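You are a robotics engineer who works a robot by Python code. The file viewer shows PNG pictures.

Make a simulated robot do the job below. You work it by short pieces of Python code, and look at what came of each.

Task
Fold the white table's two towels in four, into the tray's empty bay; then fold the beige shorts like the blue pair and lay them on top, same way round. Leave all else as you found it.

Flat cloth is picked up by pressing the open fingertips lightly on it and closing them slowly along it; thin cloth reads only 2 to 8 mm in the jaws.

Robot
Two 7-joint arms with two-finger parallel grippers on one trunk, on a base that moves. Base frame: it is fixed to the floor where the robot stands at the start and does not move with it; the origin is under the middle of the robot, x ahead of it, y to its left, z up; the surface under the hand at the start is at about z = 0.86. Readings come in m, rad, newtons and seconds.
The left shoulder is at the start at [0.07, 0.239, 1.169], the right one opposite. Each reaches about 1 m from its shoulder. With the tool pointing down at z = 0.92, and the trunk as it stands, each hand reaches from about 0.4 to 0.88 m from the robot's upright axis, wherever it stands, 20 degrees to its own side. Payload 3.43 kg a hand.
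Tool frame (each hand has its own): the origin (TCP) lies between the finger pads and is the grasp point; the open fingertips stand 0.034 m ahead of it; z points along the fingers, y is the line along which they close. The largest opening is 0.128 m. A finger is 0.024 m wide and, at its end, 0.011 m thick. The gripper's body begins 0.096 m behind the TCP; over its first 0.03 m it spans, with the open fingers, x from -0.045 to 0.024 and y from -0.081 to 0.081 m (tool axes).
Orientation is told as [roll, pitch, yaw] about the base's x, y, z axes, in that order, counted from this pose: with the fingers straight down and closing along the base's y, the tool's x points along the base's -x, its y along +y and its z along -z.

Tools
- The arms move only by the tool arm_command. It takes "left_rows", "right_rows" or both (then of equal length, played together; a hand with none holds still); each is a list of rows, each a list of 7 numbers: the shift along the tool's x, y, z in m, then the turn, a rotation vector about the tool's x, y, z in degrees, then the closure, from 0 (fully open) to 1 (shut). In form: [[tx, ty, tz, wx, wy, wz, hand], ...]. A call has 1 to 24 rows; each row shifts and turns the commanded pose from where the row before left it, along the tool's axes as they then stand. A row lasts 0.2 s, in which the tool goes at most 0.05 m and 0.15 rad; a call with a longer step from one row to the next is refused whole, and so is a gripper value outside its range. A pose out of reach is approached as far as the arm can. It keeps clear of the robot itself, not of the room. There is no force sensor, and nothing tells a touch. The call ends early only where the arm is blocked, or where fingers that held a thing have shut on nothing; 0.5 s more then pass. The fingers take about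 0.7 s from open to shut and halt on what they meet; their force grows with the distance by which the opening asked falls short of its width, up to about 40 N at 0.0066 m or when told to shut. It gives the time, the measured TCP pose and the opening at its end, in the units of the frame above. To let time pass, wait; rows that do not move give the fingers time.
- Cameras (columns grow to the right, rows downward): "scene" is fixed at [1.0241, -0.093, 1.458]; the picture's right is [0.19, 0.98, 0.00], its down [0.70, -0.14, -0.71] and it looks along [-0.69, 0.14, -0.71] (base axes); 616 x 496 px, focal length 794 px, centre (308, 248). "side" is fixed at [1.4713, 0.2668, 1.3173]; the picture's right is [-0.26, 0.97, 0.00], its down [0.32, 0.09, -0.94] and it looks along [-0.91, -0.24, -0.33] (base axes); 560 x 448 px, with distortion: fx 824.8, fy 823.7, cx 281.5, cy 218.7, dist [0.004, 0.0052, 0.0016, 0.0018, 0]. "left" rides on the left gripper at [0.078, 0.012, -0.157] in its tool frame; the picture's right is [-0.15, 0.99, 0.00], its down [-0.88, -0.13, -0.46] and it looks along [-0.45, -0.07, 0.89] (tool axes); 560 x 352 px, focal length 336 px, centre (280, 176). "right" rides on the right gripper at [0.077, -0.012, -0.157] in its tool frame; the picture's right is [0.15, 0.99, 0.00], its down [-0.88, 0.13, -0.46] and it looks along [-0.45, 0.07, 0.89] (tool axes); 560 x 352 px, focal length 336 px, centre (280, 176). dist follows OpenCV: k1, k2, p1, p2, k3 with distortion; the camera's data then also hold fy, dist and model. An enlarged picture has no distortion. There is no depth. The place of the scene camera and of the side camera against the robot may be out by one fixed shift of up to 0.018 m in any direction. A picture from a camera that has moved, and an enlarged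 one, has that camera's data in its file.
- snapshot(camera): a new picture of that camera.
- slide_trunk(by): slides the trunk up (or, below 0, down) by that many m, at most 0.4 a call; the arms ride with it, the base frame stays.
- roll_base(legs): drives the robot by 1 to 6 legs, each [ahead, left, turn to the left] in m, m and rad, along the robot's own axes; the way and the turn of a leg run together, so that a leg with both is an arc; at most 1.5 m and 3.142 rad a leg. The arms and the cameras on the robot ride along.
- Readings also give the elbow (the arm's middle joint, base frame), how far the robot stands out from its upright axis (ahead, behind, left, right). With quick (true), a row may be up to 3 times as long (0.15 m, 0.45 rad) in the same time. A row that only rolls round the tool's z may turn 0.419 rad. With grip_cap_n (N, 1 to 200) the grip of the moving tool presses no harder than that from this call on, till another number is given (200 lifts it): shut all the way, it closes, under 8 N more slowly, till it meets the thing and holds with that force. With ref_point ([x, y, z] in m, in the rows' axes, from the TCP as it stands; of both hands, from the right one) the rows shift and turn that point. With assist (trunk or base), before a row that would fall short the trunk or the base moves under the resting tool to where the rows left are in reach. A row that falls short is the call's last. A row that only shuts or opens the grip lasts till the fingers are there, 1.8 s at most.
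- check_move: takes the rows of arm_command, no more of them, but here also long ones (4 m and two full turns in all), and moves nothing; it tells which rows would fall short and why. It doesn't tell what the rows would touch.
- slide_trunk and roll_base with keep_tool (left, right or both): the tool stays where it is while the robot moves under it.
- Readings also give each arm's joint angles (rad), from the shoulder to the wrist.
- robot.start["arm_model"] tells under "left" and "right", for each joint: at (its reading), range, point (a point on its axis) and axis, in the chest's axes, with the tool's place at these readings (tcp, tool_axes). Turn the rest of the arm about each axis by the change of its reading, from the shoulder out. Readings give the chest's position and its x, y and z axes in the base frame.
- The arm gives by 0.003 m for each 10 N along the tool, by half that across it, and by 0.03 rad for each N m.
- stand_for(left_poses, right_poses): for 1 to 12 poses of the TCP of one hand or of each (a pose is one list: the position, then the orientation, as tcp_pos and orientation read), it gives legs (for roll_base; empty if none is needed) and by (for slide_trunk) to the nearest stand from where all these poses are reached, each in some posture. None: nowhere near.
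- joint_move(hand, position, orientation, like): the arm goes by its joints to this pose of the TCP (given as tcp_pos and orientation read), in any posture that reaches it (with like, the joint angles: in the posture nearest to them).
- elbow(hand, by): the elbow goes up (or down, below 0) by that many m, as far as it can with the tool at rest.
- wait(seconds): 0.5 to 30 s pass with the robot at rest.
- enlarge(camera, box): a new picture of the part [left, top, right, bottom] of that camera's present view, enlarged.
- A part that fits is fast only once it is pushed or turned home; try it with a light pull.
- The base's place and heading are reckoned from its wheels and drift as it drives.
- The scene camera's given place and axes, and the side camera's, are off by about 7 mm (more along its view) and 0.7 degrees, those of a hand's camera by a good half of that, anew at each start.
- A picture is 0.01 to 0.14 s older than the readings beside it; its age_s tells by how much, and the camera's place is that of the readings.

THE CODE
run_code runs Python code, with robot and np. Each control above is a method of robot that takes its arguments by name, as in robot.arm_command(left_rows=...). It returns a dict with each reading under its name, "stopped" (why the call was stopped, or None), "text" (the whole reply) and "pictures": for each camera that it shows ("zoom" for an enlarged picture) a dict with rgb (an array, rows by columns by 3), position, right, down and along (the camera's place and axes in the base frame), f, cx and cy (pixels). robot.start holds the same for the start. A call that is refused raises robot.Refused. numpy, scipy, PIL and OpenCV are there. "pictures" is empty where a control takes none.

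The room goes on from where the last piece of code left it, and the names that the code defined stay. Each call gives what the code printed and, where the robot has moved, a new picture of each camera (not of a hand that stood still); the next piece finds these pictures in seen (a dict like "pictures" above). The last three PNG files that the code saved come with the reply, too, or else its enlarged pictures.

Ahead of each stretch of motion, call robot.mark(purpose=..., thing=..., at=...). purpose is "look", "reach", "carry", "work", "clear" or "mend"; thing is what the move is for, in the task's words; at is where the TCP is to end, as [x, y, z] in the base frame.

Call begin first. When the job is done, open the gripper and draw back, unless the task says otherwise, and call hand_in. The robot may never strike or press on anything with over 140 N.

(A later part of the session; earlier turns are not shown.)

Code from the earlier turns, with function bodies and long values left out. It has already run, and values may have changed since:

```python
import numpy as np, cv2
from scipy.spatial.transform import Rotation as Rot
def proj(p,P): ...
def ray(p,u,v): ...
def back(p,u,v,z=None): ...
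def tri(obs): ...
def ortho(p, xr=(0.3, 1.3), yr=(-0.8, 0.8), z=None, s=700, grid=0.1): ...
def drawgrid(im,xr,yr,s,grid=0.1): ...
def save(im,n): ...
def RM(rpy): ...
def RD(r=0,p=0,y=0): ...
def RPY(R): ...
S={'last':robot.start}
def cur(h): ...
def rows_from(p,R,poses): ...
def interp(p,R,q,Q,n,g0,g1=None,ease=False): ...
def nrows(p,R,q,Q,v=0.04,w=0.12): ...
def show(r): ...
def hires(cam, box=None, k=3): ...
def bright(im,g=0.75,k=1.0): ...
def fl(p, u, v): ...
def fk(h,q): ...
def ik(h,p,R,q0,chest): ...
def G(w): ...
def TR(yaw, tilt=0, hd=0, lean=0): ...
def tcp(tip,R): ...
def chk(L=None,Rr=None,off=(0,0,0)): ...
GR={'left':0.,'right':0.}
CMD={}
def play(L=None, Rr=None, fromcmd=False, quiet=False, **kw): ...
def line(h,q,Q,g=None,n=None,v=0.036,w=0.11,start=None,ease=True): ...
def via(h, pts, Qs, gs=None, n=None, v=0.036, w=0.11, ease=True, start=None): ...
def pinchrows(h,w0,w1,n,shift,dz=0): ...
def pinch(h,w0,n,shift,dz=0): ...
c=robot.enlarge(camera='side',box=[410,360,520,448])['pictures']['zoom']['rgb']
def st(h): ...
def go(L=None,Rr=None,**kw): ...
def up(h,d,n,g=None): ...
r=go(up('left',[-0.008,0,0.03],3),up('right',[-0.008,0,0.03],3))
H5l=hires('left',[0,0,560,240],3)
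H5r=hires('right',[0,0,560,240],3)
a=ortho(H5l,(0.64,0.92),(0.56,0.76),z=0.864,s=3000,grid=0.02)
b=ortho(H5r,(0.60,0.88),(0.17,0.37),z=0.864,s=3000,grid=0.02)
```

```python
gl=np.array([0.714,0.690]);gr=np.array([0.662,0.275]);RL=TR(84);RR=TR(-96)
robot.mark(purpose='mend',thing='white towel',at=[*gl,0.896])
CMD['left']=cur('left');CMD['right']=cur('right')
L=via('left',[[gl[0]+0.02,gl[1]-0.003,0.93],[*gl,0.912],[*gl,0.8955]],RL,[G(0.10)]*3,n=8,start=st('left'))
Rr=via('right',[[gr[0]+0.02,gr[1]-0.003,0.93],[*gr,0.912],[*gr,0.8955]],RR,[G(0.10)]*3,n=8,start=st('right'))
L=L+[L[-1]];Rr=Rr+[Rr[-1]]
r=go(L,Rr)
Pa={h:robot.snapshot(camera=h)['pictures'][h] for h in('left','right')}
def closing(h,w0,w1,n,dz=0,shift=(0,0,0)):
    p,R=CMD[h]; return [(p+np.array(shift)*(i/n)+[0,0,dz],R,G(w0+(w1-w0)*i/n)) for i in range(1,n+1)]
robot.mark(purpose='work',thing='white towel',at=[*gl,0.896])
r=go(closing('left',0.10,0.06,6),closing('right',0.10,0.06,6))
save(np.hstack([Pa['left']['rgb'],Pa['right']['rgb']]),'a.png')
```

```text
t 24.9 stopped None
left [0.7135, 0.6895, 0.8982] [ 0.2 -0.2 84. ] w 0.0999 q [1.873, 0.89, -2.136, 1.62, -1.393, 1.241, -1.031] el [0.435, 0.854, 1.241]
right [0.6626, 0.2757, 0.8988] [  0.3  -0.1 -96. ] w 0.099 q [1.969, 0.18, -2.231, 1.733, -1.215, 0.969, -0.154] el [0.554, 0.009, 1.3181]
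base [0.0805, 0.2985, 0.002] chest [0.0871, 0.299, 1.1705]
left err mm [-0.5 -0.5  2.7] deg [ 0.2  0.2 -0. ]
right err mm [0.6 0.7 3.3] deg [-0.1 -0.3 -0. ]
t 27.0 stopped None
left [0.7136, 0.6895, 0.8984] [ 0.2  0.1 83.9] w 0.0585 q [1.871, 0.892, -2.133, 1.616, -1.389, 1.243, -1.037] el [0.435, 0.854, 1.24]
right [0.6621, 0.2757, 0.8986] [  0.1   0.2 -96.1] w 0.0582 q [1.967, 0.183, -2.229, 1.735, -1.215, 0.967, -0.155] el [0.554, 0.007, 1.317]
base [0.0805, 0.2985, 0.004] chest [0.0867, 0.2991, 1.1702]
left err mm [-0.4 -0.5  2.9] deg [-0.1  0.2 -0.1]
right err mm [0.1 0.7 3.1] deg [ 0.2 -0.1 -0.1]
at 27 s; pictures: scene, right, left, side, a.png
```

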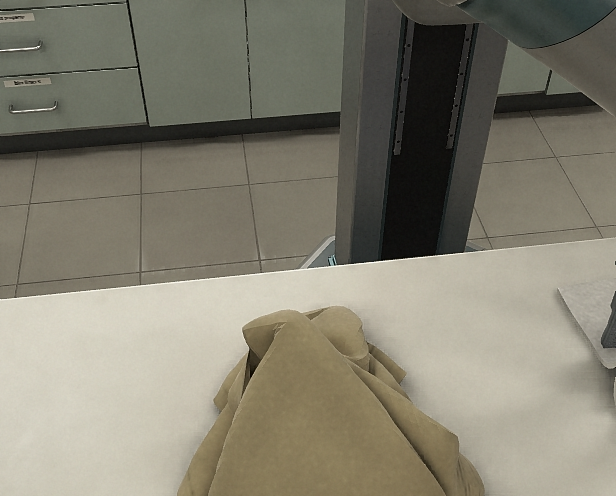

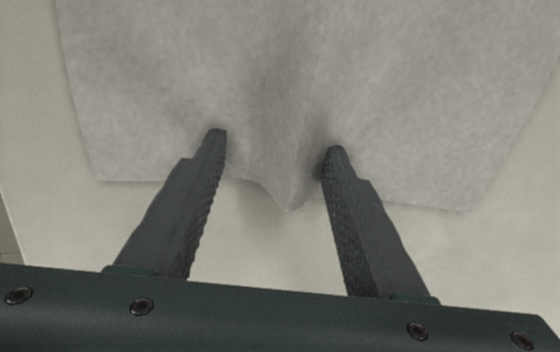

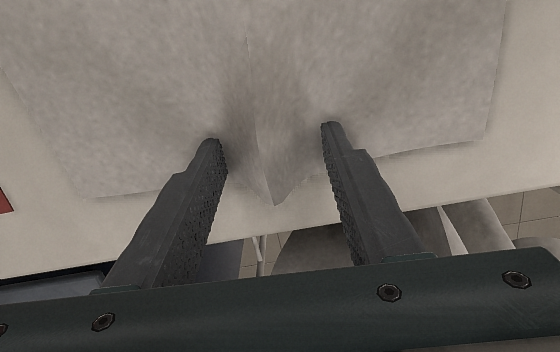

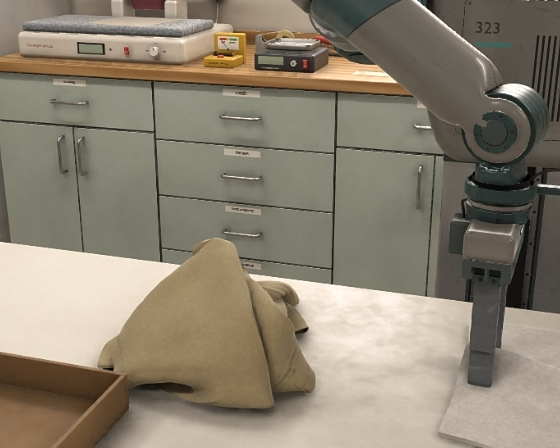

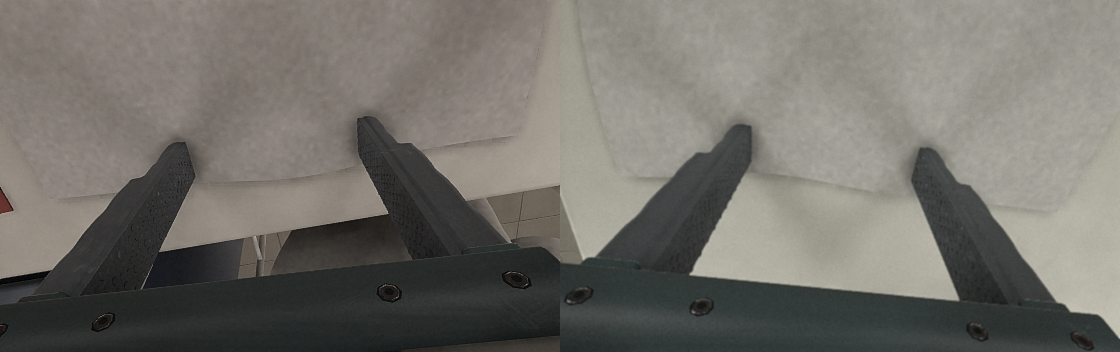

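```python
def pinch(h,w0,n,shift=(0,0,0),dz=0):
    p,R=CMD[h]; ws=list(np.linspace(w0,0.013,n)[1:])+[0.0]
    W=[(p+np.array(shift)*((i+1)/n)+[0,0,dz],R,G(w)) for i,w in enumerate(ws)]
    return W+[W[-1]]*2
r=go(pinch('left',0.06,8),pinch('right',0.06,8))
Pb={h:robot.snapshot(camera=h)['pictures'][h] for h in('left','right')}
save(np.hstack([ortho(Pb['left'],(0.54,0.90),(0.58,0.76),z=0.864,s=2200,grid=0.02),ortho(Pb['right'],(0.48,0.84),(0.2,0.38),z=0.864,s=2200,grid=0.02)]),'a.png')
```

```text
t 34.6 stopped None
left [0.7142, 0.6894, 0.8982] [ 0.2 -0.1 84.1] w 0.0048 q [1.871, 0.89, -2.131, 1.618, -1.391, 1.246, -1.031] el [0.435, 0.854, 1.24]
right [0.6632, 0.2758, 0.8986] [  0.5   0.  -96.2] w 0.0063 q [1.97, 0.182, -2.231, 1.737, -1.22, 0.967, -0.145] el [0.554, 0.008, 1.318]
base [0.0805, 0.2985, 0.002] chest [0.0874, 0.2991, 1.1702]
left err mm [ 0.2 -0.6  2.7] deg [0.1 0.2 0.1]
right err mm [1.2 0.8 3.1] deg [-0.1 -0.5 -0.2]
at 35 s; pictures: scene, right, left, side, a.png
```

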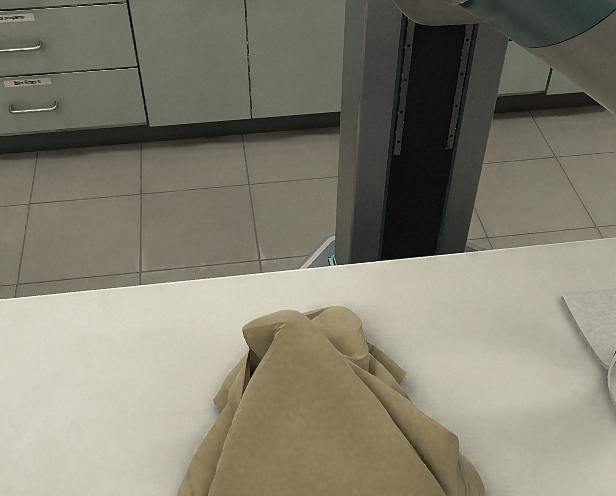

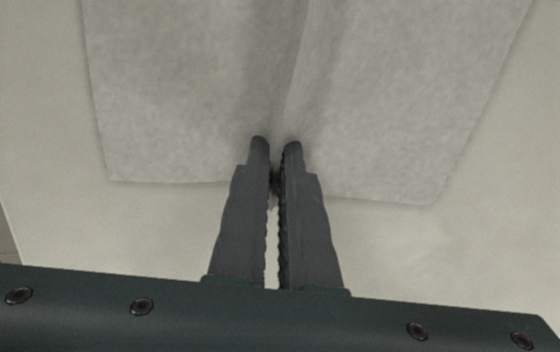

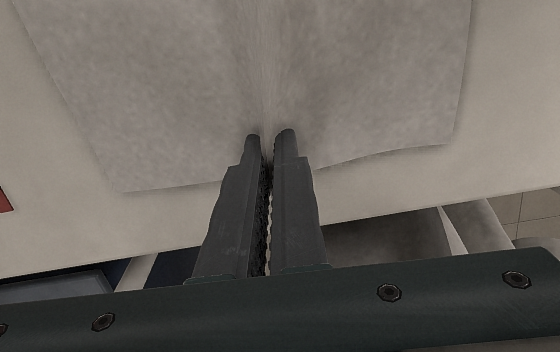

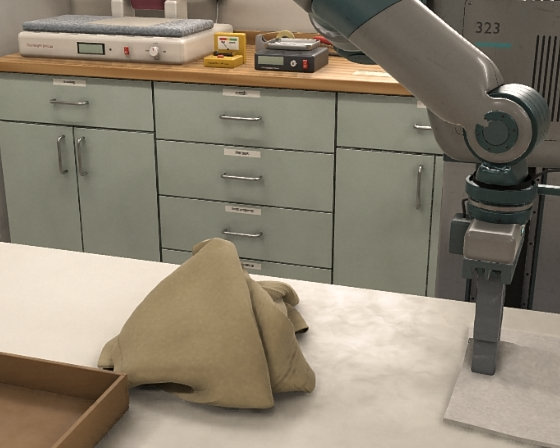

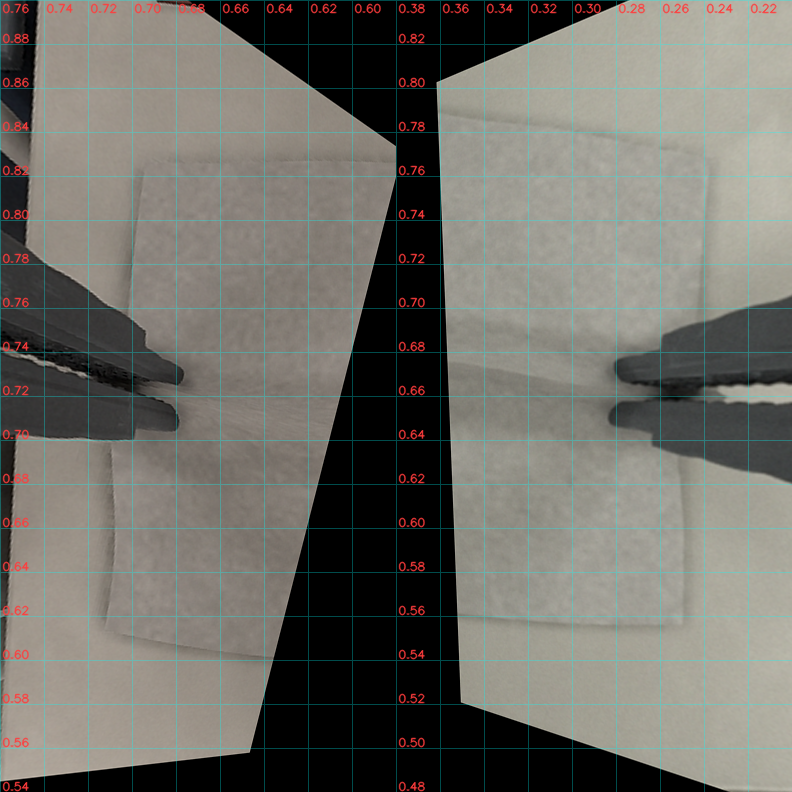

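```python
def pinch(h,w0,n,shift=(0,0,0),dz=0):
    p,R=CMD[h]; ws=list(np.linspace(w0,0.013,n)[1:])+[0.0]
    return [(p+np.array(shift)*((i+1)/n)+[0,0,dz],R,G(w)) for i,w in enumerate(ws)]
dW=np.array([0.9945,-0.1045,0]);nW=np.array([0.1045,0.9945,0])
GL=np.r_[gl,0.864];GRt=np.r_[gr,0.864]
robot.mark(purpose='work',thing='white towel',at=list(GL+0.04*dW+[0,0,0.17]))
L=via('left',[GL+[0,0,0.07]+0.002*nW,GL+0.04*dW+[0,0,0.168]+0.003*nW],RL,n=8,start=st('left'))
Rr=via('right',[GRt+[0,0,0.07]-0.002*nW,GRt+0.04*dW+[0,0,0.168]-0.003*nW],RR,n=8,start=st('right'))
r=go(L,Rr)
```

```text
t 36.8 stopped None
left [0.7544, 0.6878, 1.0316] [ 0.4  0.  84.1] w 0.0048 q [2.019, 0.808, -2.056, 1.426, -1.246, 1.477, -1.148] el [0.444, 0.828, 1.294]
right [0.7018, 0.2683, 1.0318] [  0.2  -0.1 -96. ] w 0.0048 q [2.103, 0.225, -2.105, 1.58, -1.026, 1.215, -0.351] el [0.527, -0.009, 1.371]
base [0.0805, 0.2985, 0.002] chest [0.0886, 0.2992, 1.1697]
left err mm [ 0.3 -1.  -0.4] deg [0.  0.4 0.1]
right err mm [ 0.3  0.5 -0.2] deg [-0.1 -0.2 -0. ]
at 37 s; pictures: scene, right, left, side
```

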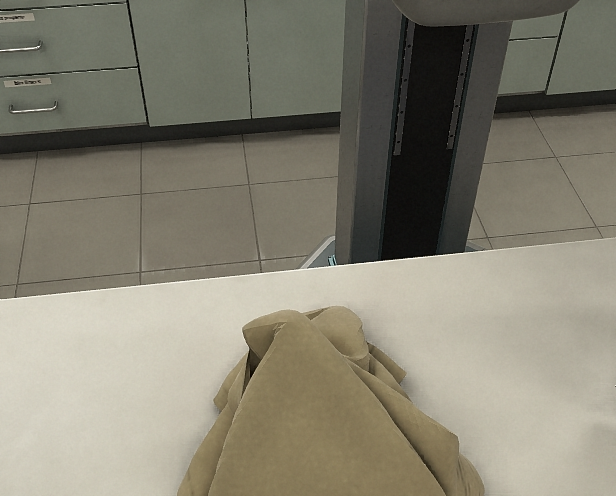

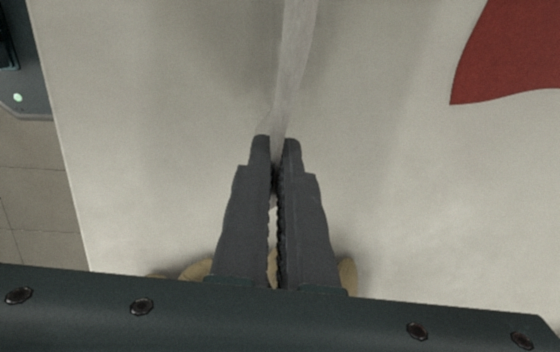

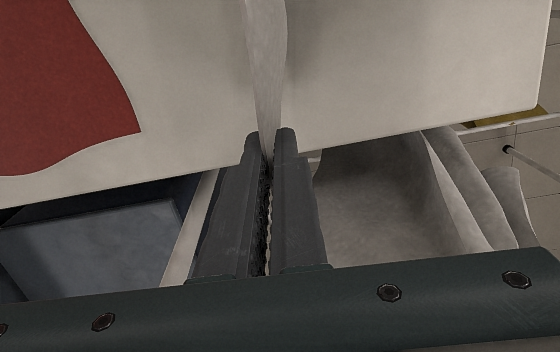

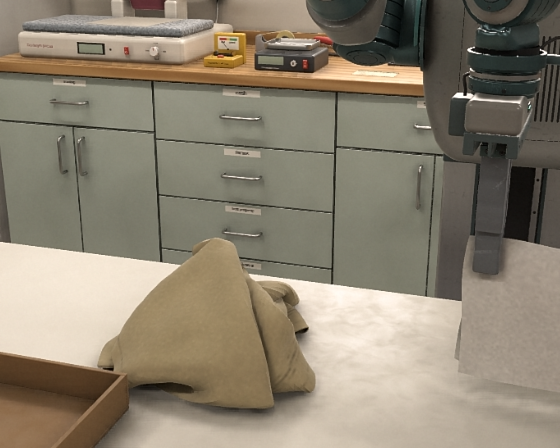

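```python
def laypath(h,G0,yaw,d,spec,lat,hd,n=None):
    Qs=[TR(yaw,t,hd) for s,z,t in spec]
    pts=[tcp(np.r_[(G0+s*d+lat)[:2],z],Q) for (s,z,t),Q in zip(spec,Qs)]
    return via(h,pts,Qs,n=n,start=st(h))
spec=[(0.015,0.962,8),(-0.04,0.915,25),(-0.10,0.884,42)]
L=laypath('left',GL,84,dW,spec,0.003*nW,-6,11);Rr=laypath('right',GRt,-96,dW,spec,-0.003*nW,-6,11)
chk(L,Rr)
```

```text
every row is in reach
at 39 s; pictures: scene, side
```

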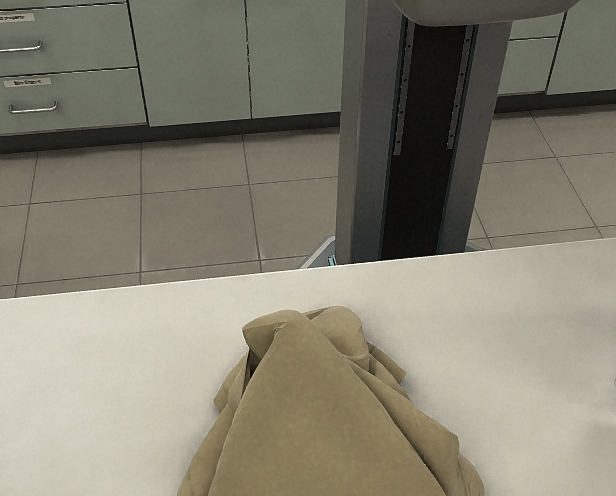

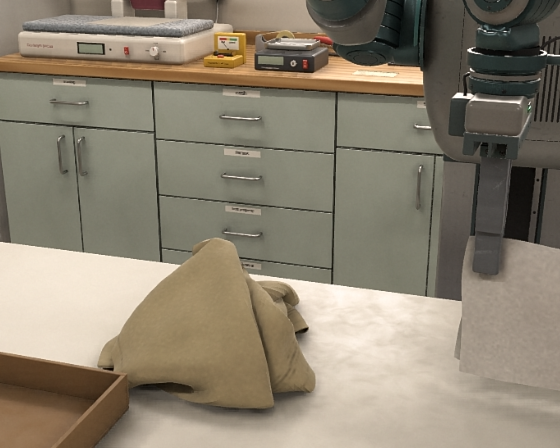

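```python
def predict(h,W,off=(0,0,0),q=None,every=3,pr=True):
    r=S['last'];q=np.array(r[h+'_joint angles']) if q is None else np.array(q)
    ch=np.array(r['chest position'])+np.array([0.005,0,-0.004])+np.array(off);out=[]
    for i,(p,R,g) in enumerate(W):
        q,e=ik(h,np.array(p),R,q,ch);pts=fk(h,q)[2]+ch;out.append(pts[3])
        if pr and(i%every==every-1 or i==len(W)-1): print(h,i,'q',q.round(2),'e',round(e,3),'elbow',pts[3].round(2),'wrist',pts[5].round(2))
    return np.array(out),q
E,_=predict('left',L);predict('right',Rr)
if E[:,2].min()>1.14:
    robot.mark(purpose='work',thing='white towel',at=list(L[-1][0]))
    r=go(L,Rr)
```

```text
left 2 q [ 2.03  0.99 -2.08  1.75 -1.45  1.27 -0.97] e 0.0 elbow [0.4  0.88 1.27] wrist [0.68 0.7  1.22]
left 5 q [ 2.01  1.21 -2.11  2.08 -1.8   1.1  -0.75] e 0.0 elbow [0.33 0.93 1.23] wrist [0.58 0.71 1.17]
left 8 q [ 1.92  1.41 -2.14  2.33 -2.21  0.98 -0.56] e 0.0 elbow [0.25 0.96 1.18] wrist [0.48 0.72 1.11]
left 10 q [ 1.87  1.51 -2.18  2.42 -2.46  0.92 -0.46] e 0.0 elbow [0.21 0.96 1.16] wrist [0.44 0.72 1.08]
right 2 q [ 2.15  0.2  -2.19  1.86 -1.27  1.   -0.04] e 0.0 elbow [ 0.52 -0.    1.39] wrist [0.62 0.28 1.22]
right 5 q [ 2.18  0.11 -2.25  2.15 -1.74  0.95  0.54] e 0.0 elbow [0.52 0.04 1.4 ] wrist [0.52 0.29 1.17]
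right 8 q [ 2.11 -0.04 -2.25  2.36 -2.09  1.21  1.04] e 0.0 elbow [0.54 0.1  1.37] wrist [0.43 0.3  1.11]
right 10 q [ 2.05 -0.16 -2.26  2.43 -2.17  1.39  1.24] e 0.0 elbow [0.54 0.15 1.34] wrist [0.38 0.3  1.08]
t 42.1 stopped None
left [0.5921, 0.7049, 0.9096] [-41.3  -0.1  83.9] w 0.0048 q [1.874, 1.494, -2.183, 2.414, -2.449, 0.927, -0.454] el [0.214, 0.963, 1.17]
right [0.5405, 0.2858, 0.9083] [ 41.9   0.3 -96. ] w 0.0048 q [2.012, -0.12, -2.244, 2.423, -2.185, 1.435, 1.206] el [0.544, 0.136, 1.333]
base [0.0805, 0.2985, 0.002] chest [0.0868, 0.3, 1.1699]
left err mm [-0.1 -0.9  0.3] deg [ 0.2  0.7 -0.1]
right err mm [ 0.9  1.  -1. ] deg [ 0.3  0.1 -0. ]
at 43 s; pictures: scene, right, left, side
```

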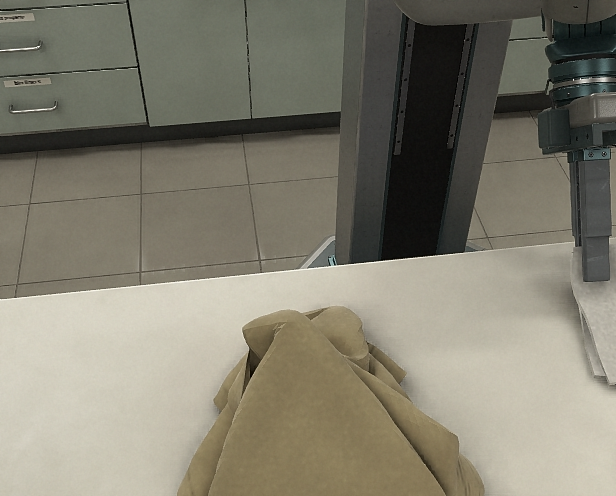

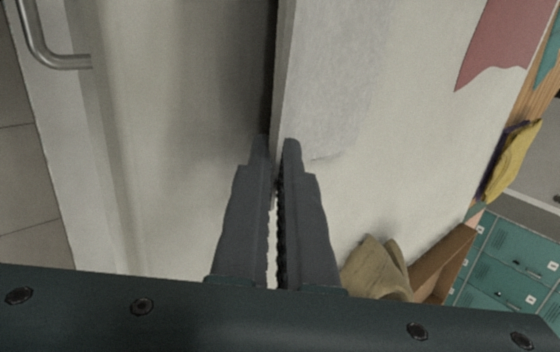

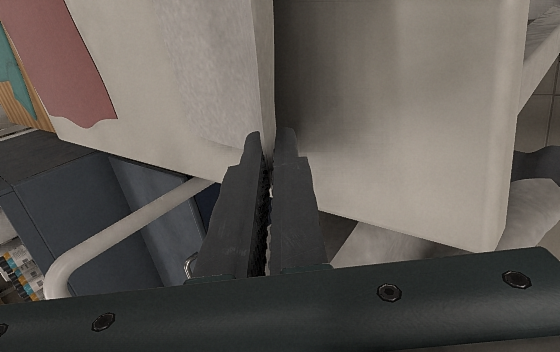

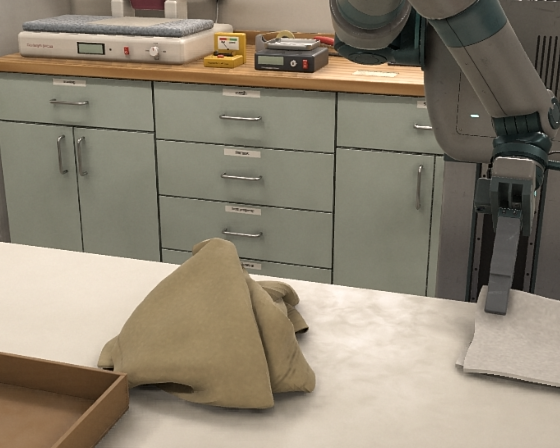

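```python
def tip(h): p,R=CMD[h]; return p+0.034*R[:,2]
def release(h,yaw,hd,d,w=0.035,t1=42,t2=24,bk=0.04):
    t0=tip(h);R=CMD[h][1]
    W=[(CMD[h][0]+[0,0,0.003],R,G(0.02)),(CMD[h][0]+[0,0,0.007]-0.002*d,R,G(w)),(CMD[h][0]+[0,0,0.009]-0.006*d,R,G(w))]
    Q=TR(yaw,t2,hd)
    return W,tcp(t0-bk*d+[0,0,0.028],Q),Q
Wl,pl,Ql=release('left',84,-6,dW);Wr,pr,Qr=release('right',-96,-6,dW)
L=Wl+via('left',[pl,pl+[0.0,0,0.06],[0.60,0.68,1.15]],[Ql,TR(84,12,-6),TR(86)],[G(0.035),G(0.05),G(0.10)],n=19,start=Wl[-1])
Rr=Wr+via('right',[pr,pr+[0.0,0,0.06],[0.575,0.46,1.10]],[Qr,TR(-90,12,-6),TR(-6)],[G(0.035),G(0.05),G(0.11)],n=19,start=Wr[-1])
chk(L,Rr);predict('left',L,every=5);predict('right',Rr,every=5)
```

```text
every row is in reach
left 4 q [ 1.92  1.53 -2.15  2.43 -2.28  1.   -0.56] e 0.0 elbow [0.21 0.97 1.17] wrist [0.43 0.72 1.11]
left 9 q [ 2.03  1.44 -2.07  2.36 -1.85  1.24 -0.72] e 0.0 elbow [0.24 0.96 1.19] wrist [0.47 0.72 1.17]
left 14 q [ 2.19  1.29 -1.98  2.17 -1.43  1.53 -0.81] e 0.0 elbow [0.29 0.94 1.24] wrist [0.53 0.71 1.27]
left 19 q [ 2.26  1.11 -1.93  1.95 -1.21  1.69 -0.83] e 0.0 elbow [0.33 0.91 1.3 ] wrist [0.58 0.69 1.36]
left 21 q [ 2.28  1.04 -1.91  1.86 -1.16  1.74 -0.85] e 0.0 elbow [0.35 0.89 1.32] wrist [0.6  0.68 1.39]
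right 4 q [ 2.07 -0.04 -2.14  2.44 -2.01  1.3   1.07] e 0.0 elbow [0.54 0.1  1.36] wrist [0.39 0.3  1.13]
right 9 q [ 2.16  0.24 -1.89  2.26 -1.39  1.17  0.19] e 0.0 elbow [ 0.51 -0.01  1.39] wrist [0.46 0.29 1.25]
right 14 q [ 2.11  0.21 -1.73  2.04 -1.21  1.31 -0.59] e 0.0 elbow [0.52 0.   1.38] wrist [0.5  0.33 1.31]
right 19 q [ 2.02  0.02 -1.63  1.67 -1.15  1.47 -1.25] e 0.0 elbow [0.54 0.08 1.35] wrist [0.56 0.42 1.33]
right 21 q [ 1.99 -0.07 -1.61  1.52 -1.15  1.52 -1.46] e 0.0 elbow [0.55 0.12 1.34] wrist [0.57 0.46 1.34]
at 43 s; pictures: scene, side
```

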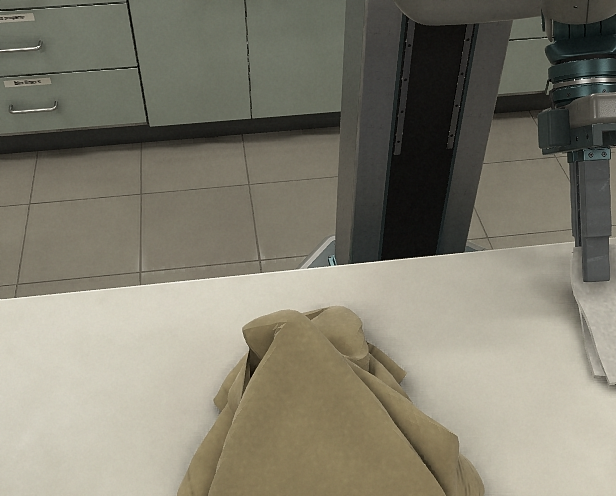

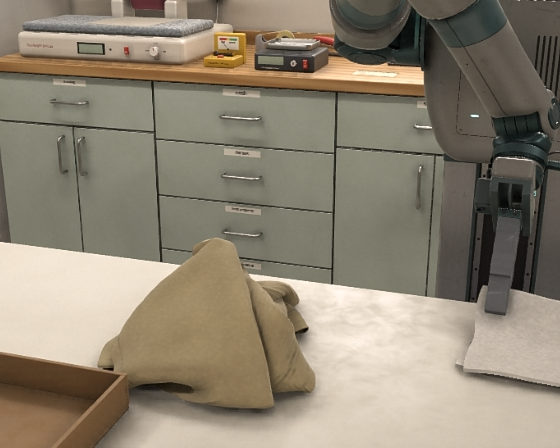

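```python
L=Wl+via('left',[pl,pl+[0.0,0,0.04]],[Ql,TR(84,14,-6)],[G(0.035),G(0.05)],n=6,start=Wl[-1])
Rr=Wr+via('right',[pr,pr+[0.0,0,0.04]],[Qr,TR(-96,14,-6)],[G(0.035),G(0.05)],n=6,start=Wr[-1])
robot.mark(purpose='clear',thing='white towel',at=list(L[-1][0]))
r=go(L,Rr)
```

```text
t 45.1 stopped None
left [0.5609, 0.7095, 0.9839] [-13.9  -0.1  83.7] w 0.0498 q [2.077, 1.365, -2.0, 2.265, -1.627, 1.386, -0.787] el [0.26, 0.951, 1.216]
right [0.5086, 0.2894, 0.9819] [ 14.3   0.  -96.5] w 0.0498 q [2.161, 0.162, -2.011, 2.309, -1.55, 1.093, 0.606] el [0.517, 0.019, 1.397]
base [0.0805, 0.2985, 0.004] chest [0.0866, 0.2998, 1.1704]
left err mm [-0.4  0.4  0.8] deg [ 0.1  0.1 -0.3]
right err mm [-0.1  1.3 -1.2] deg [-0.  -0.3 -0.5]
at 45 s; pictures: scene, right, left, side
```

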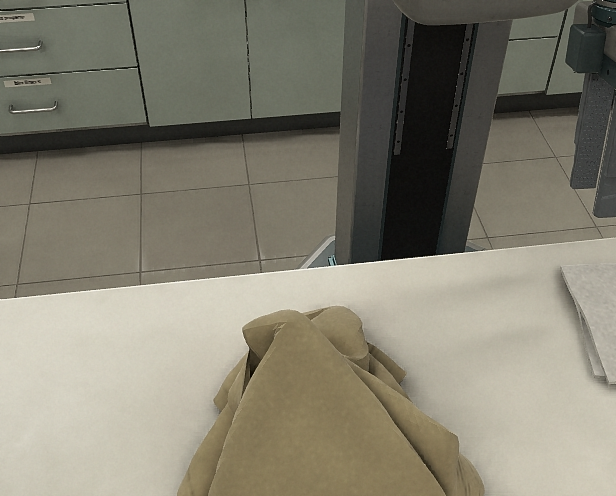

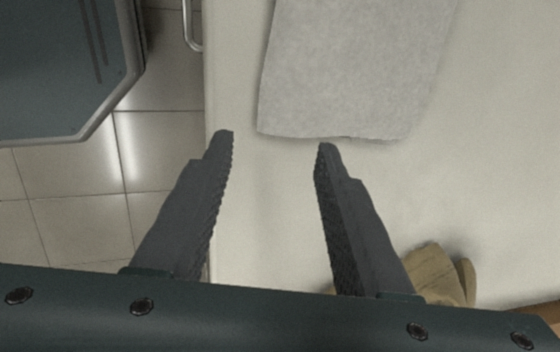

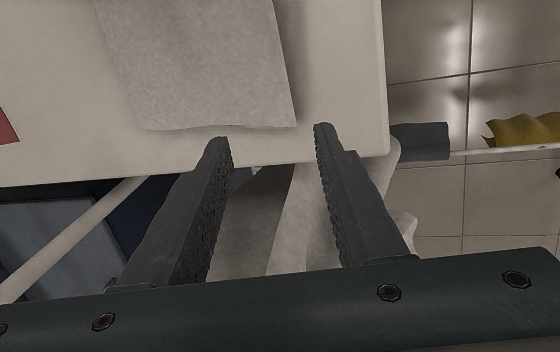

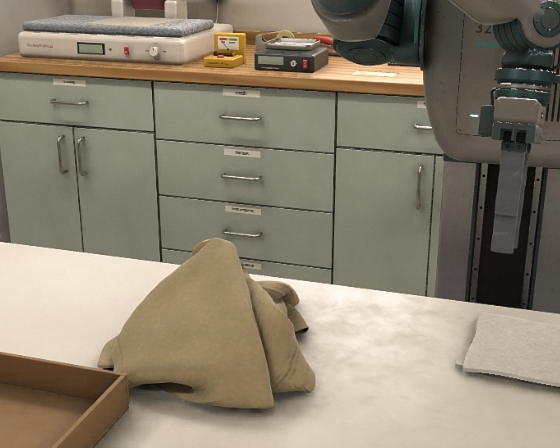

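```python
H6l=hires('left',[60,0,340,176],3);H6r=hires('right',[220,0,500,176],3)
save(np.hstack([ortho(H6l,(0.52,0.76),(0.58,0.78),z=0.868,s=2800,grid=0.02),ortho(H6r,(0.47,0.71),(0.2,0.40),z=0.868,s=2800,grid=0.02)]),'a.png')
```

```text
at 45 s; pictures: a.png
```

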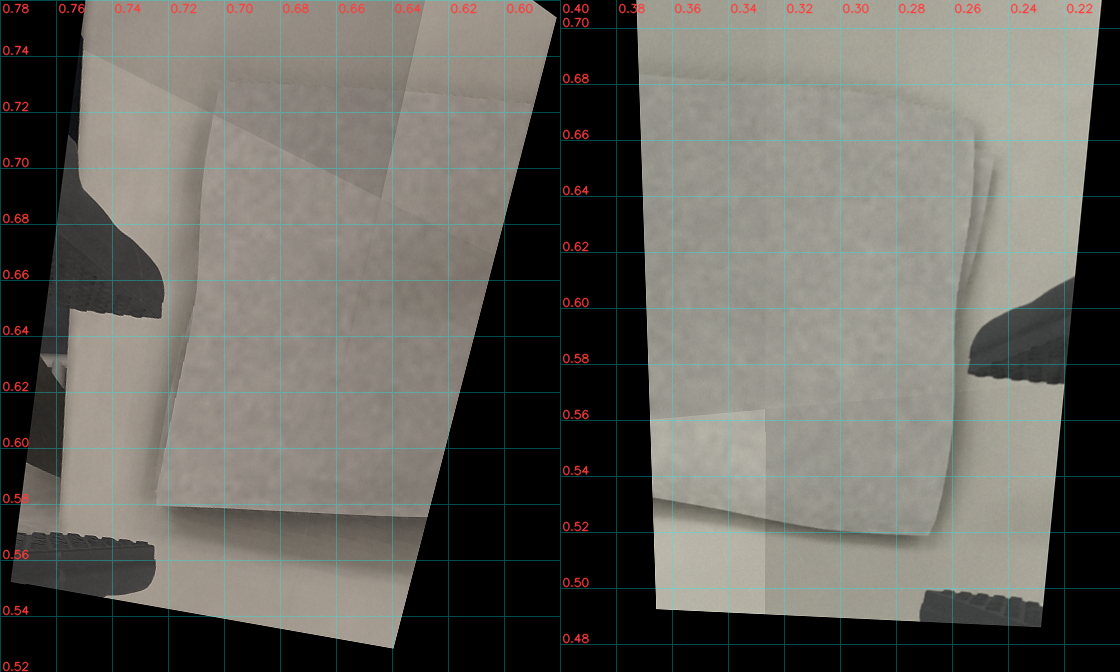

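```python
m=np.array([0.624,0.4865]);RMid=TR(-7.7)
Rr=via('right',[[0.575,0.40,1.0],[0.62,0.48,0.96],[*m,0.92],[*m,0.8985]],[TR(-40,4,-6),RMid,RMid,RMid],[G(0.09),G(0.11),G(0.11),G(0.11)],n=19,start=st('right'))
L=via('left',[[0.62,0.725,1.08]],TR(86),G(0.10),n=9,start=st('left'))
chk(L+[L[-1]]*10,Rr)
robot.mark(purpose='reach',thing='white towel',at=[*m,0.9])
r=go(L,Rr)
Pa=robot.snapshot(camera='right')['pictures']['right']
robot.mark(purpose='work',thing='white towel',at=[*m,0.9])
r=go(None,closing('right',0.11,0.065,6))
Pb=robot.snapshot(camera='right')['pictures']['right']
save(np.vstack([ortho(p,(0.52,0.76),(0.22,0.76),z=0.868,s=1800,grid=0.02) for p in(Pa,Pb)]),'a.png')
```

```text
every row is in reach
t 49.6 stopped None
left [0.6201, 0.7241, 1.0807] [ 0.3 -0.2 86. ] w 0.0999 q [2.133, 1.115, -1.911, 1.838, -1.299, 1.677, -0.949] el [0.34, 0.909, 1.277]
right [0.6252, 0.4873, 0.9022] [ 0.1 -0.2 -8. ] w 0.1086 q [1.733, -0.169, -1.871, 1.386, -1.351, 1.278, -1.499] el [0.567, 0.162, 1.229]
base [0.0805, 0.2985, 0.004] chest [0.0868, 0.3003, 1.1708]
left err mm [ 0.1 -0.9  0.7] deg [0.2 0.3 0. ]
right err mm [1.2 0.8 3.7] deg [ 0.1 -0.2 -0.3]
STOP t: 52.6
left_tcp_pos: [0.6206, 0.7243, 1.0806]
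left_orientation: [0.007, -0.004, 1.501]
left_width: 0.0999
left_joint angles: [2.133, 1.115, -1.911, 1.838, -1.299, 1.679, -0.949]
left_elbow: [0.34, 0.909, 1.277]
right_tcp_pos: [0.6259, 0.4876, 0.9033]
right_orientation: [0.0, -0.007, -0.138]
right_width: 0.0708
right_joint angles: [1.737, -0.171, -1.871, 1.386, -1.351, 1.283, -1.501]
right_elbow: [0.566, 0.163, 1.23]
right joints allow a turn about the tool's z of: [4.363, -1.396]
trunk travel left (down, up): [-0.651, 0.289]
robot x, y, heading: [0.0805, 0.2985, 0.002]
stands out: [0.61, 0.3, 0.69, 0.31]
chest position: [0.0873, 0.3005, 1.1705]
chest axes: [[1.0, 0.0026, -0.0035], [-0.0026, 1.0, -0.0023], [0.0035, 0.0024, 1.0]]
stopped in row 5 (right hand): the held thing left the tool; the commanded pose is now the measured one
t 52.6 stopped stopped in row 5 (right hand): the held thing left the tool; the commanded pose is now the measured one
left [0.6206, 0.7243, 1.0806] [ 0.4 -0.2 86. ] w 0.0999 q [2.133, 1.115, -1.911, 1.838, -1.299, 1.679, -0.949] el [0.34, 0.909, 1.277]
right [0.6259, 0.4876, 0.9033] [ 0.  -0.4 -7.9] w 0.0708 q [1.737, -0.171, -1.871, 1.386, -1.351, 1.283, -1.501] el [0.566, 0.163, 1.23]
base [0.0805, 0.2985, 0.002] chest [0.0873, 0.3005, 1.1705]
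right err mm [1.9 1.1 4.8] deg [-0.1 -0.4 -0.2]
at 53 s; pictures: scene, right, left, side, a.png
```

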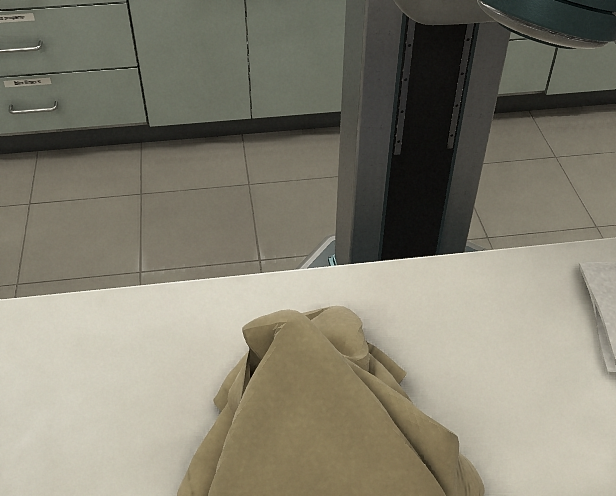

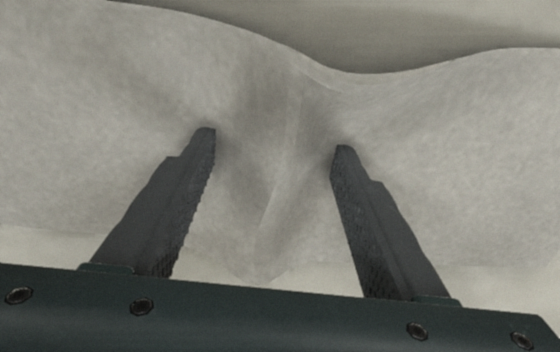

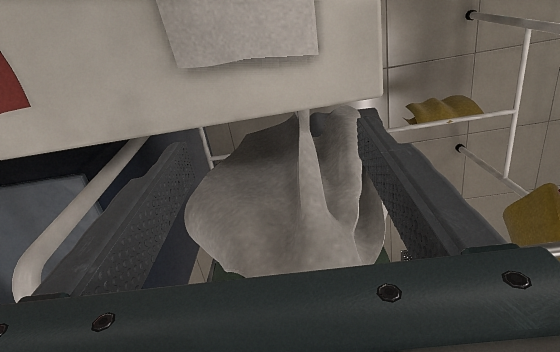

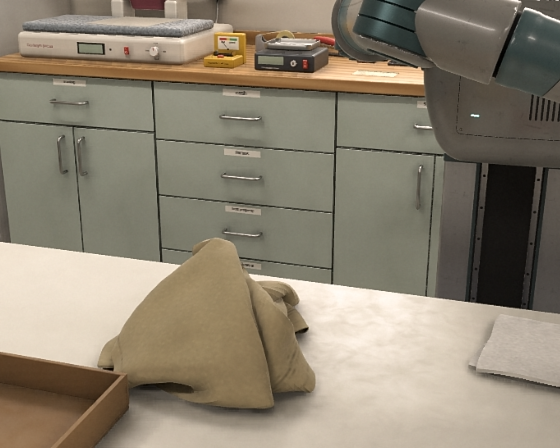

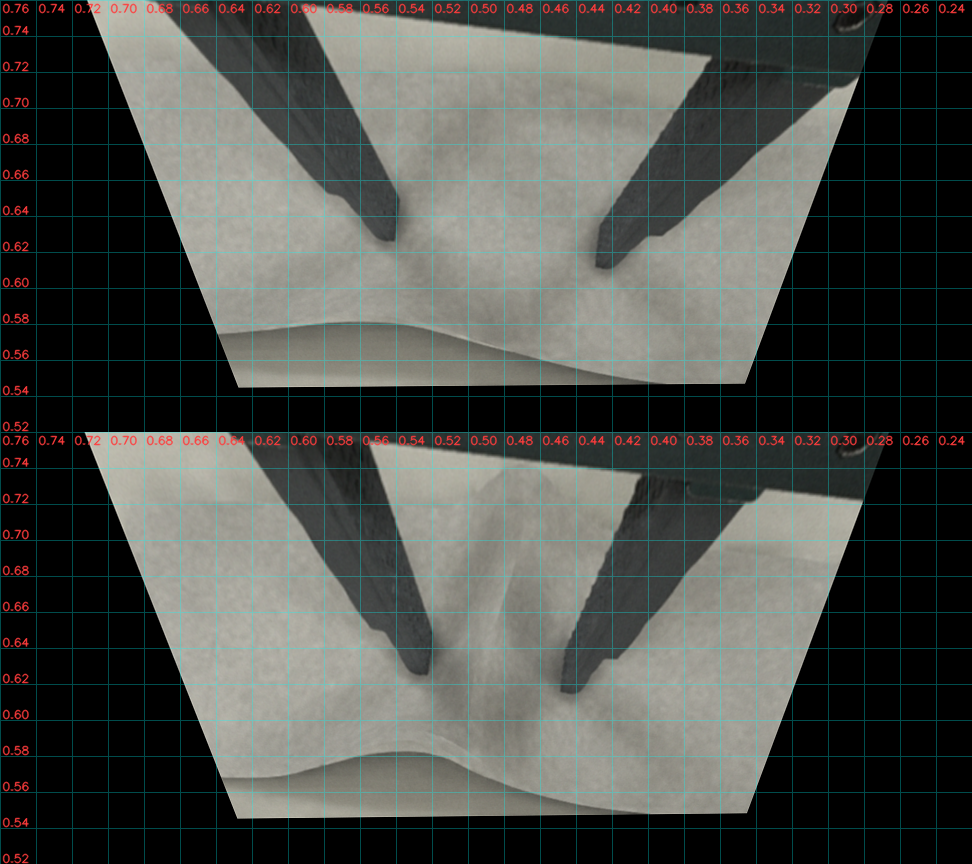

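```python
def sync(h): CMD[h]=cur(h); GR[h]=G(S['last'][h+'_width'])
def play(L=None,Rr=None,fromcmd=True,quiet=False,cuts=None,**kw):
    n=max(len(L or []),len(Rr or []))
    P={}
    for h,W in(('left',L),('right',Rr)):
        if W: P[h]=list(W)+[W[-1]]*(n-len(W))
    nch=int(np.ceil(n/24)); cuts=cuts or [int(round(i*n/nch)) for i in range(nch+1)]
    A=[]
    for a,b in zip(cuts[:-1],cuts[1:]):
        args={}
        for h in P:
            p,R=CMD[h]
            args[h+'_rows']=rows_from(p,R,[(np.array(q,float),Q,g) for q,Q,g in P[h][a:b]])
        r=robot.arm_command(**args,**kw);S['last']=r
        for h in P: CMD[h]=(np.array(P[h][b-1][0],float),P[h][b-1][1]);GR[h]=P[h][b-1][2]
        if r['stopped']:
            print('STOP',r['stopped'])
            for h in P: CMD[h]=cur(h)
            break
    extra=[l for l in r['text'].split('\n') if not any(l.startswith(k) for k in('t:','left_','right_','trunk travel','robot x','stands out','chest','left joints','right joints'))]
    if extra: print(extra)
    if not quiet: show(r)
    for h in P: print(h,'err mm',((cur(h)[0]-CMD[h][0])*1000).round(1),'deg',np.degrees(Rot.from_matrix(cur(h)[1]@CMD[h][1].T).as_rotvec()).round(1))
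    return r
def go(L=None,Rr=None,**kw): return play(L,Rr,**kw)
sync('right')
r=go(None,pinch('right',0.071,8,dz=-0.004))
Pb=robot.snapshot(camera='right')['pictures']['right']
save(ortho(Pb,(0.52,0.76),(0.22,0.76),z=0.868,s=1800,grid=0.02),'a.png')
```

```text
STOP stopped in row 4 (right hand): the held thing left the tool; the commanded pose is now the measured one
['stopped in row 4 (right hand): the held thing left the tool; the commanded pose is now the measured one']
t 55.0 stopped stopped in row 4 (right hand): the held thing left the tool; the commanded pose is now the measured one
left [0.6207, 0.7241, 1.0807] [ 0.4 -0.2 85.9] w 0.0999 q [2.135, 1.115, -1.911, 1.838, -1.299, 1.679, -0.949] el [0.34, 0.909, 1.277]
right [0.626, 0.4879, 0.9033] [-0.1 -0.5 -7.7] w 0.0387 q [1.737, -0.173, -1.871, 1.386, -1.354, 1.283, -1.501] el [0.566, 0.164, 1.23]
base [0.0805, 0.2985, 0.002] chest [0.0874, 0.3004, 1.1705]
right err mm [0. 0. 0.] deg [0. 0. 0.]
at 56 s; pictures: scene, right, side, a.png
```

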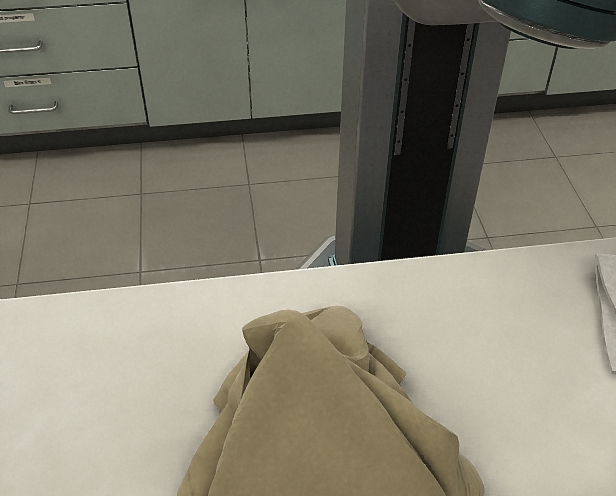

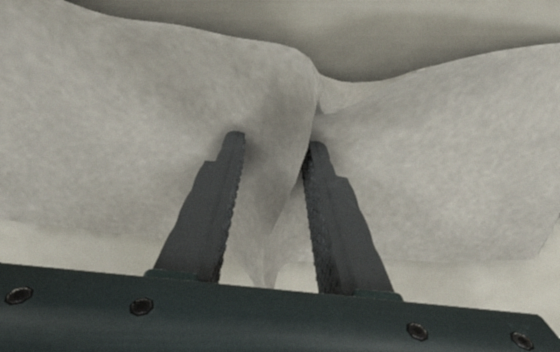

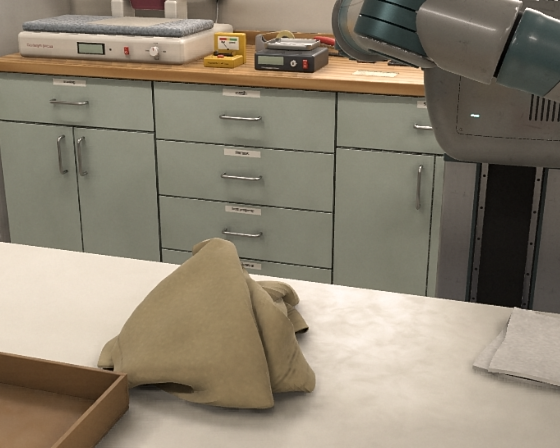

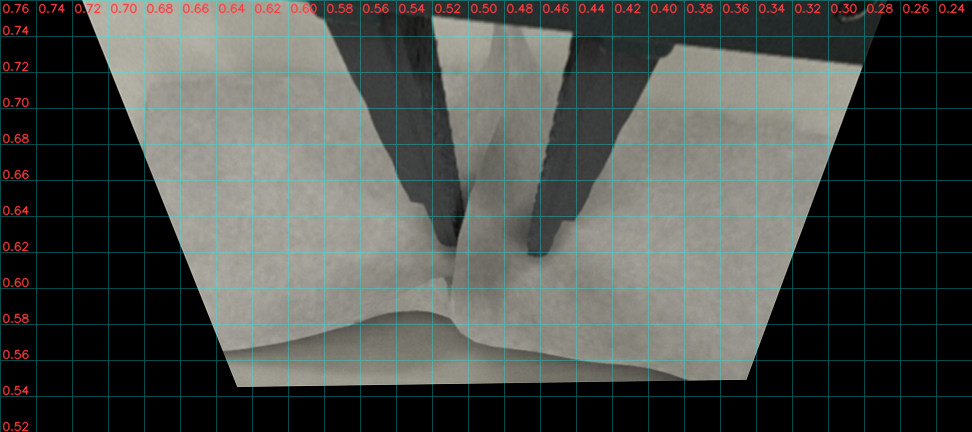

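```python
sync('right')
p,R=CMD['right']
W=[(p+[0,0,-0.003],R,GR['right']),(p+[0,0,-0.005],R,GR['right']),(p+[0,0,-0.005],R,GR['right'])]
r=go(None,W)
r=go(None,[(CMD['right'][0],R,1.0)],grip_cap_n=40)
Pb=robot.snapshot(camera='right')['pictures']['right']
save(ortho(Pb,(0.52,0.76),(0.22,0.76),z=0.868,s=1800,grid=0.02),'a.png')
```

```text
t 56.2 stopped None
left [0.62, 0.724, 1.0811] [ 0.3 -0.2 86. ] w 0.0999 q [2.133, 1.115, -1.911, 1.838, -1.299, 1.677, -0.949] el [0.34, 0.909, 1.277]
right [0.626, 0.4882, 0.9021] [ 0.  -0.6 -7.6] w 0.0384 q [1.733, -0.173, -1.871, 1.384, -1.358, 1.281, -1.503] el [0.566, 0.164, 1.229]
base [0.0805, 0.2985, 0.004] chest [0.0868, 0.3002, 1.1708]
right err mm [0.  0.3 3.8] deg [ 0.1 -0.1  0.1]
t 61.6 stopped None
left [0.6201, 0.7239, 1.0811] [ 0.3 -0.2 85.9] w 0.0999 q [2.133, 1.115, -1.911, 1.838, -1.299, 1.677, -0.949] el [0.34, 0.909, 1.277]
right [0.626, 0.4881, 0.9018] [ 0.  -0.7 -7.5] w 0.0066 q [1.733, -0.173, -1.873, 1.384, -1.36, 1.279, -1.503] el [0.566, 0.164, 1.229]
base [0.0805, 0.2985, 0.002] chest [0.0866, 0.3, 1.1707]
right err mm [0.  0.2 3.5] deg [ 0.1 -0.2  0.2]
at 62 s; pictures: scene, right, side, a.png
```

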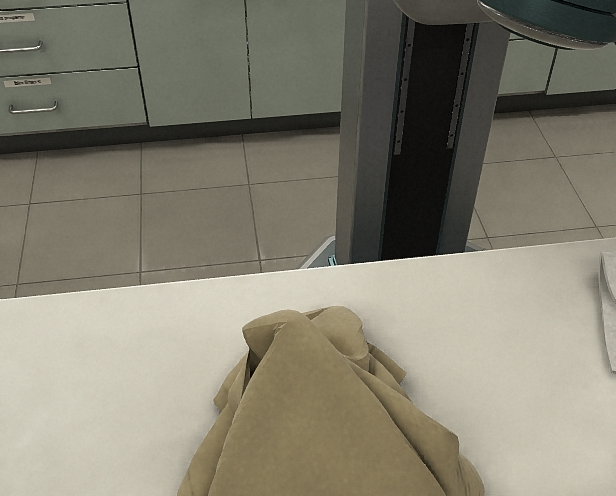

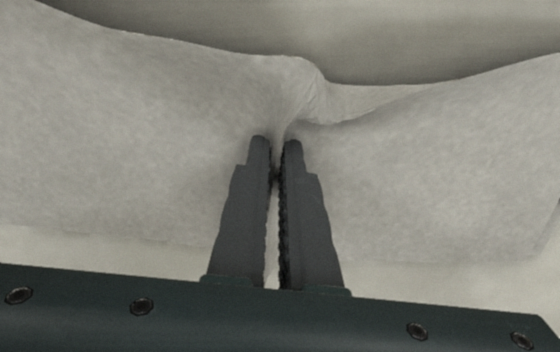

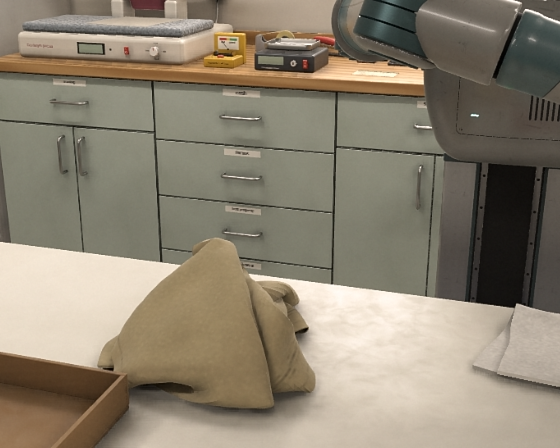

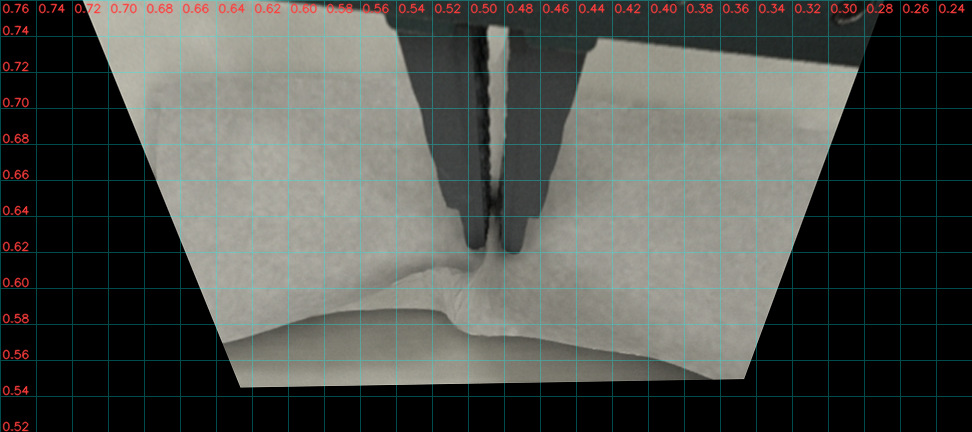

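```python
r=go(None,up('right',[0,0,0.065],4))
a=robot.enlarge(camera='side',box=[450,280,560,400])['pictures']['zoom']['rgb']
H=hires('right',[0,0,560,290],2)
save(a,'a.png');save(bright(H['rgb'][::-1,::-1].copy()),'b.png')
```

```text
t 63.0 stopped None
left [0.6206, 0.7241, 1.0809] [ 0.4 -0.2 86. ] w 0.0999 q [2.135, 1.115, -1.911, 1.84, -1.299, 1.679, -0.949] el [0.34, 0.909, 1.277]
right [0.6262, 0.4875, 0.9621] [ 0.  -0.6 -7.5] w 0.0066 q [1.81, -0.155, -1.801, 1.391, -1.299, 1.354, -1.515] el [0.562, 0.157, 1.263]
base [0.0805, 0.2985, 0.002] chest [0.0878, 0.3005, 1.1706]
right err mm [ 0.2 -0.4 -1.2] deg [ 0.1 -0.1  0.2]
at 63 s; pictures: scene, right, side, a.png, b.png
```

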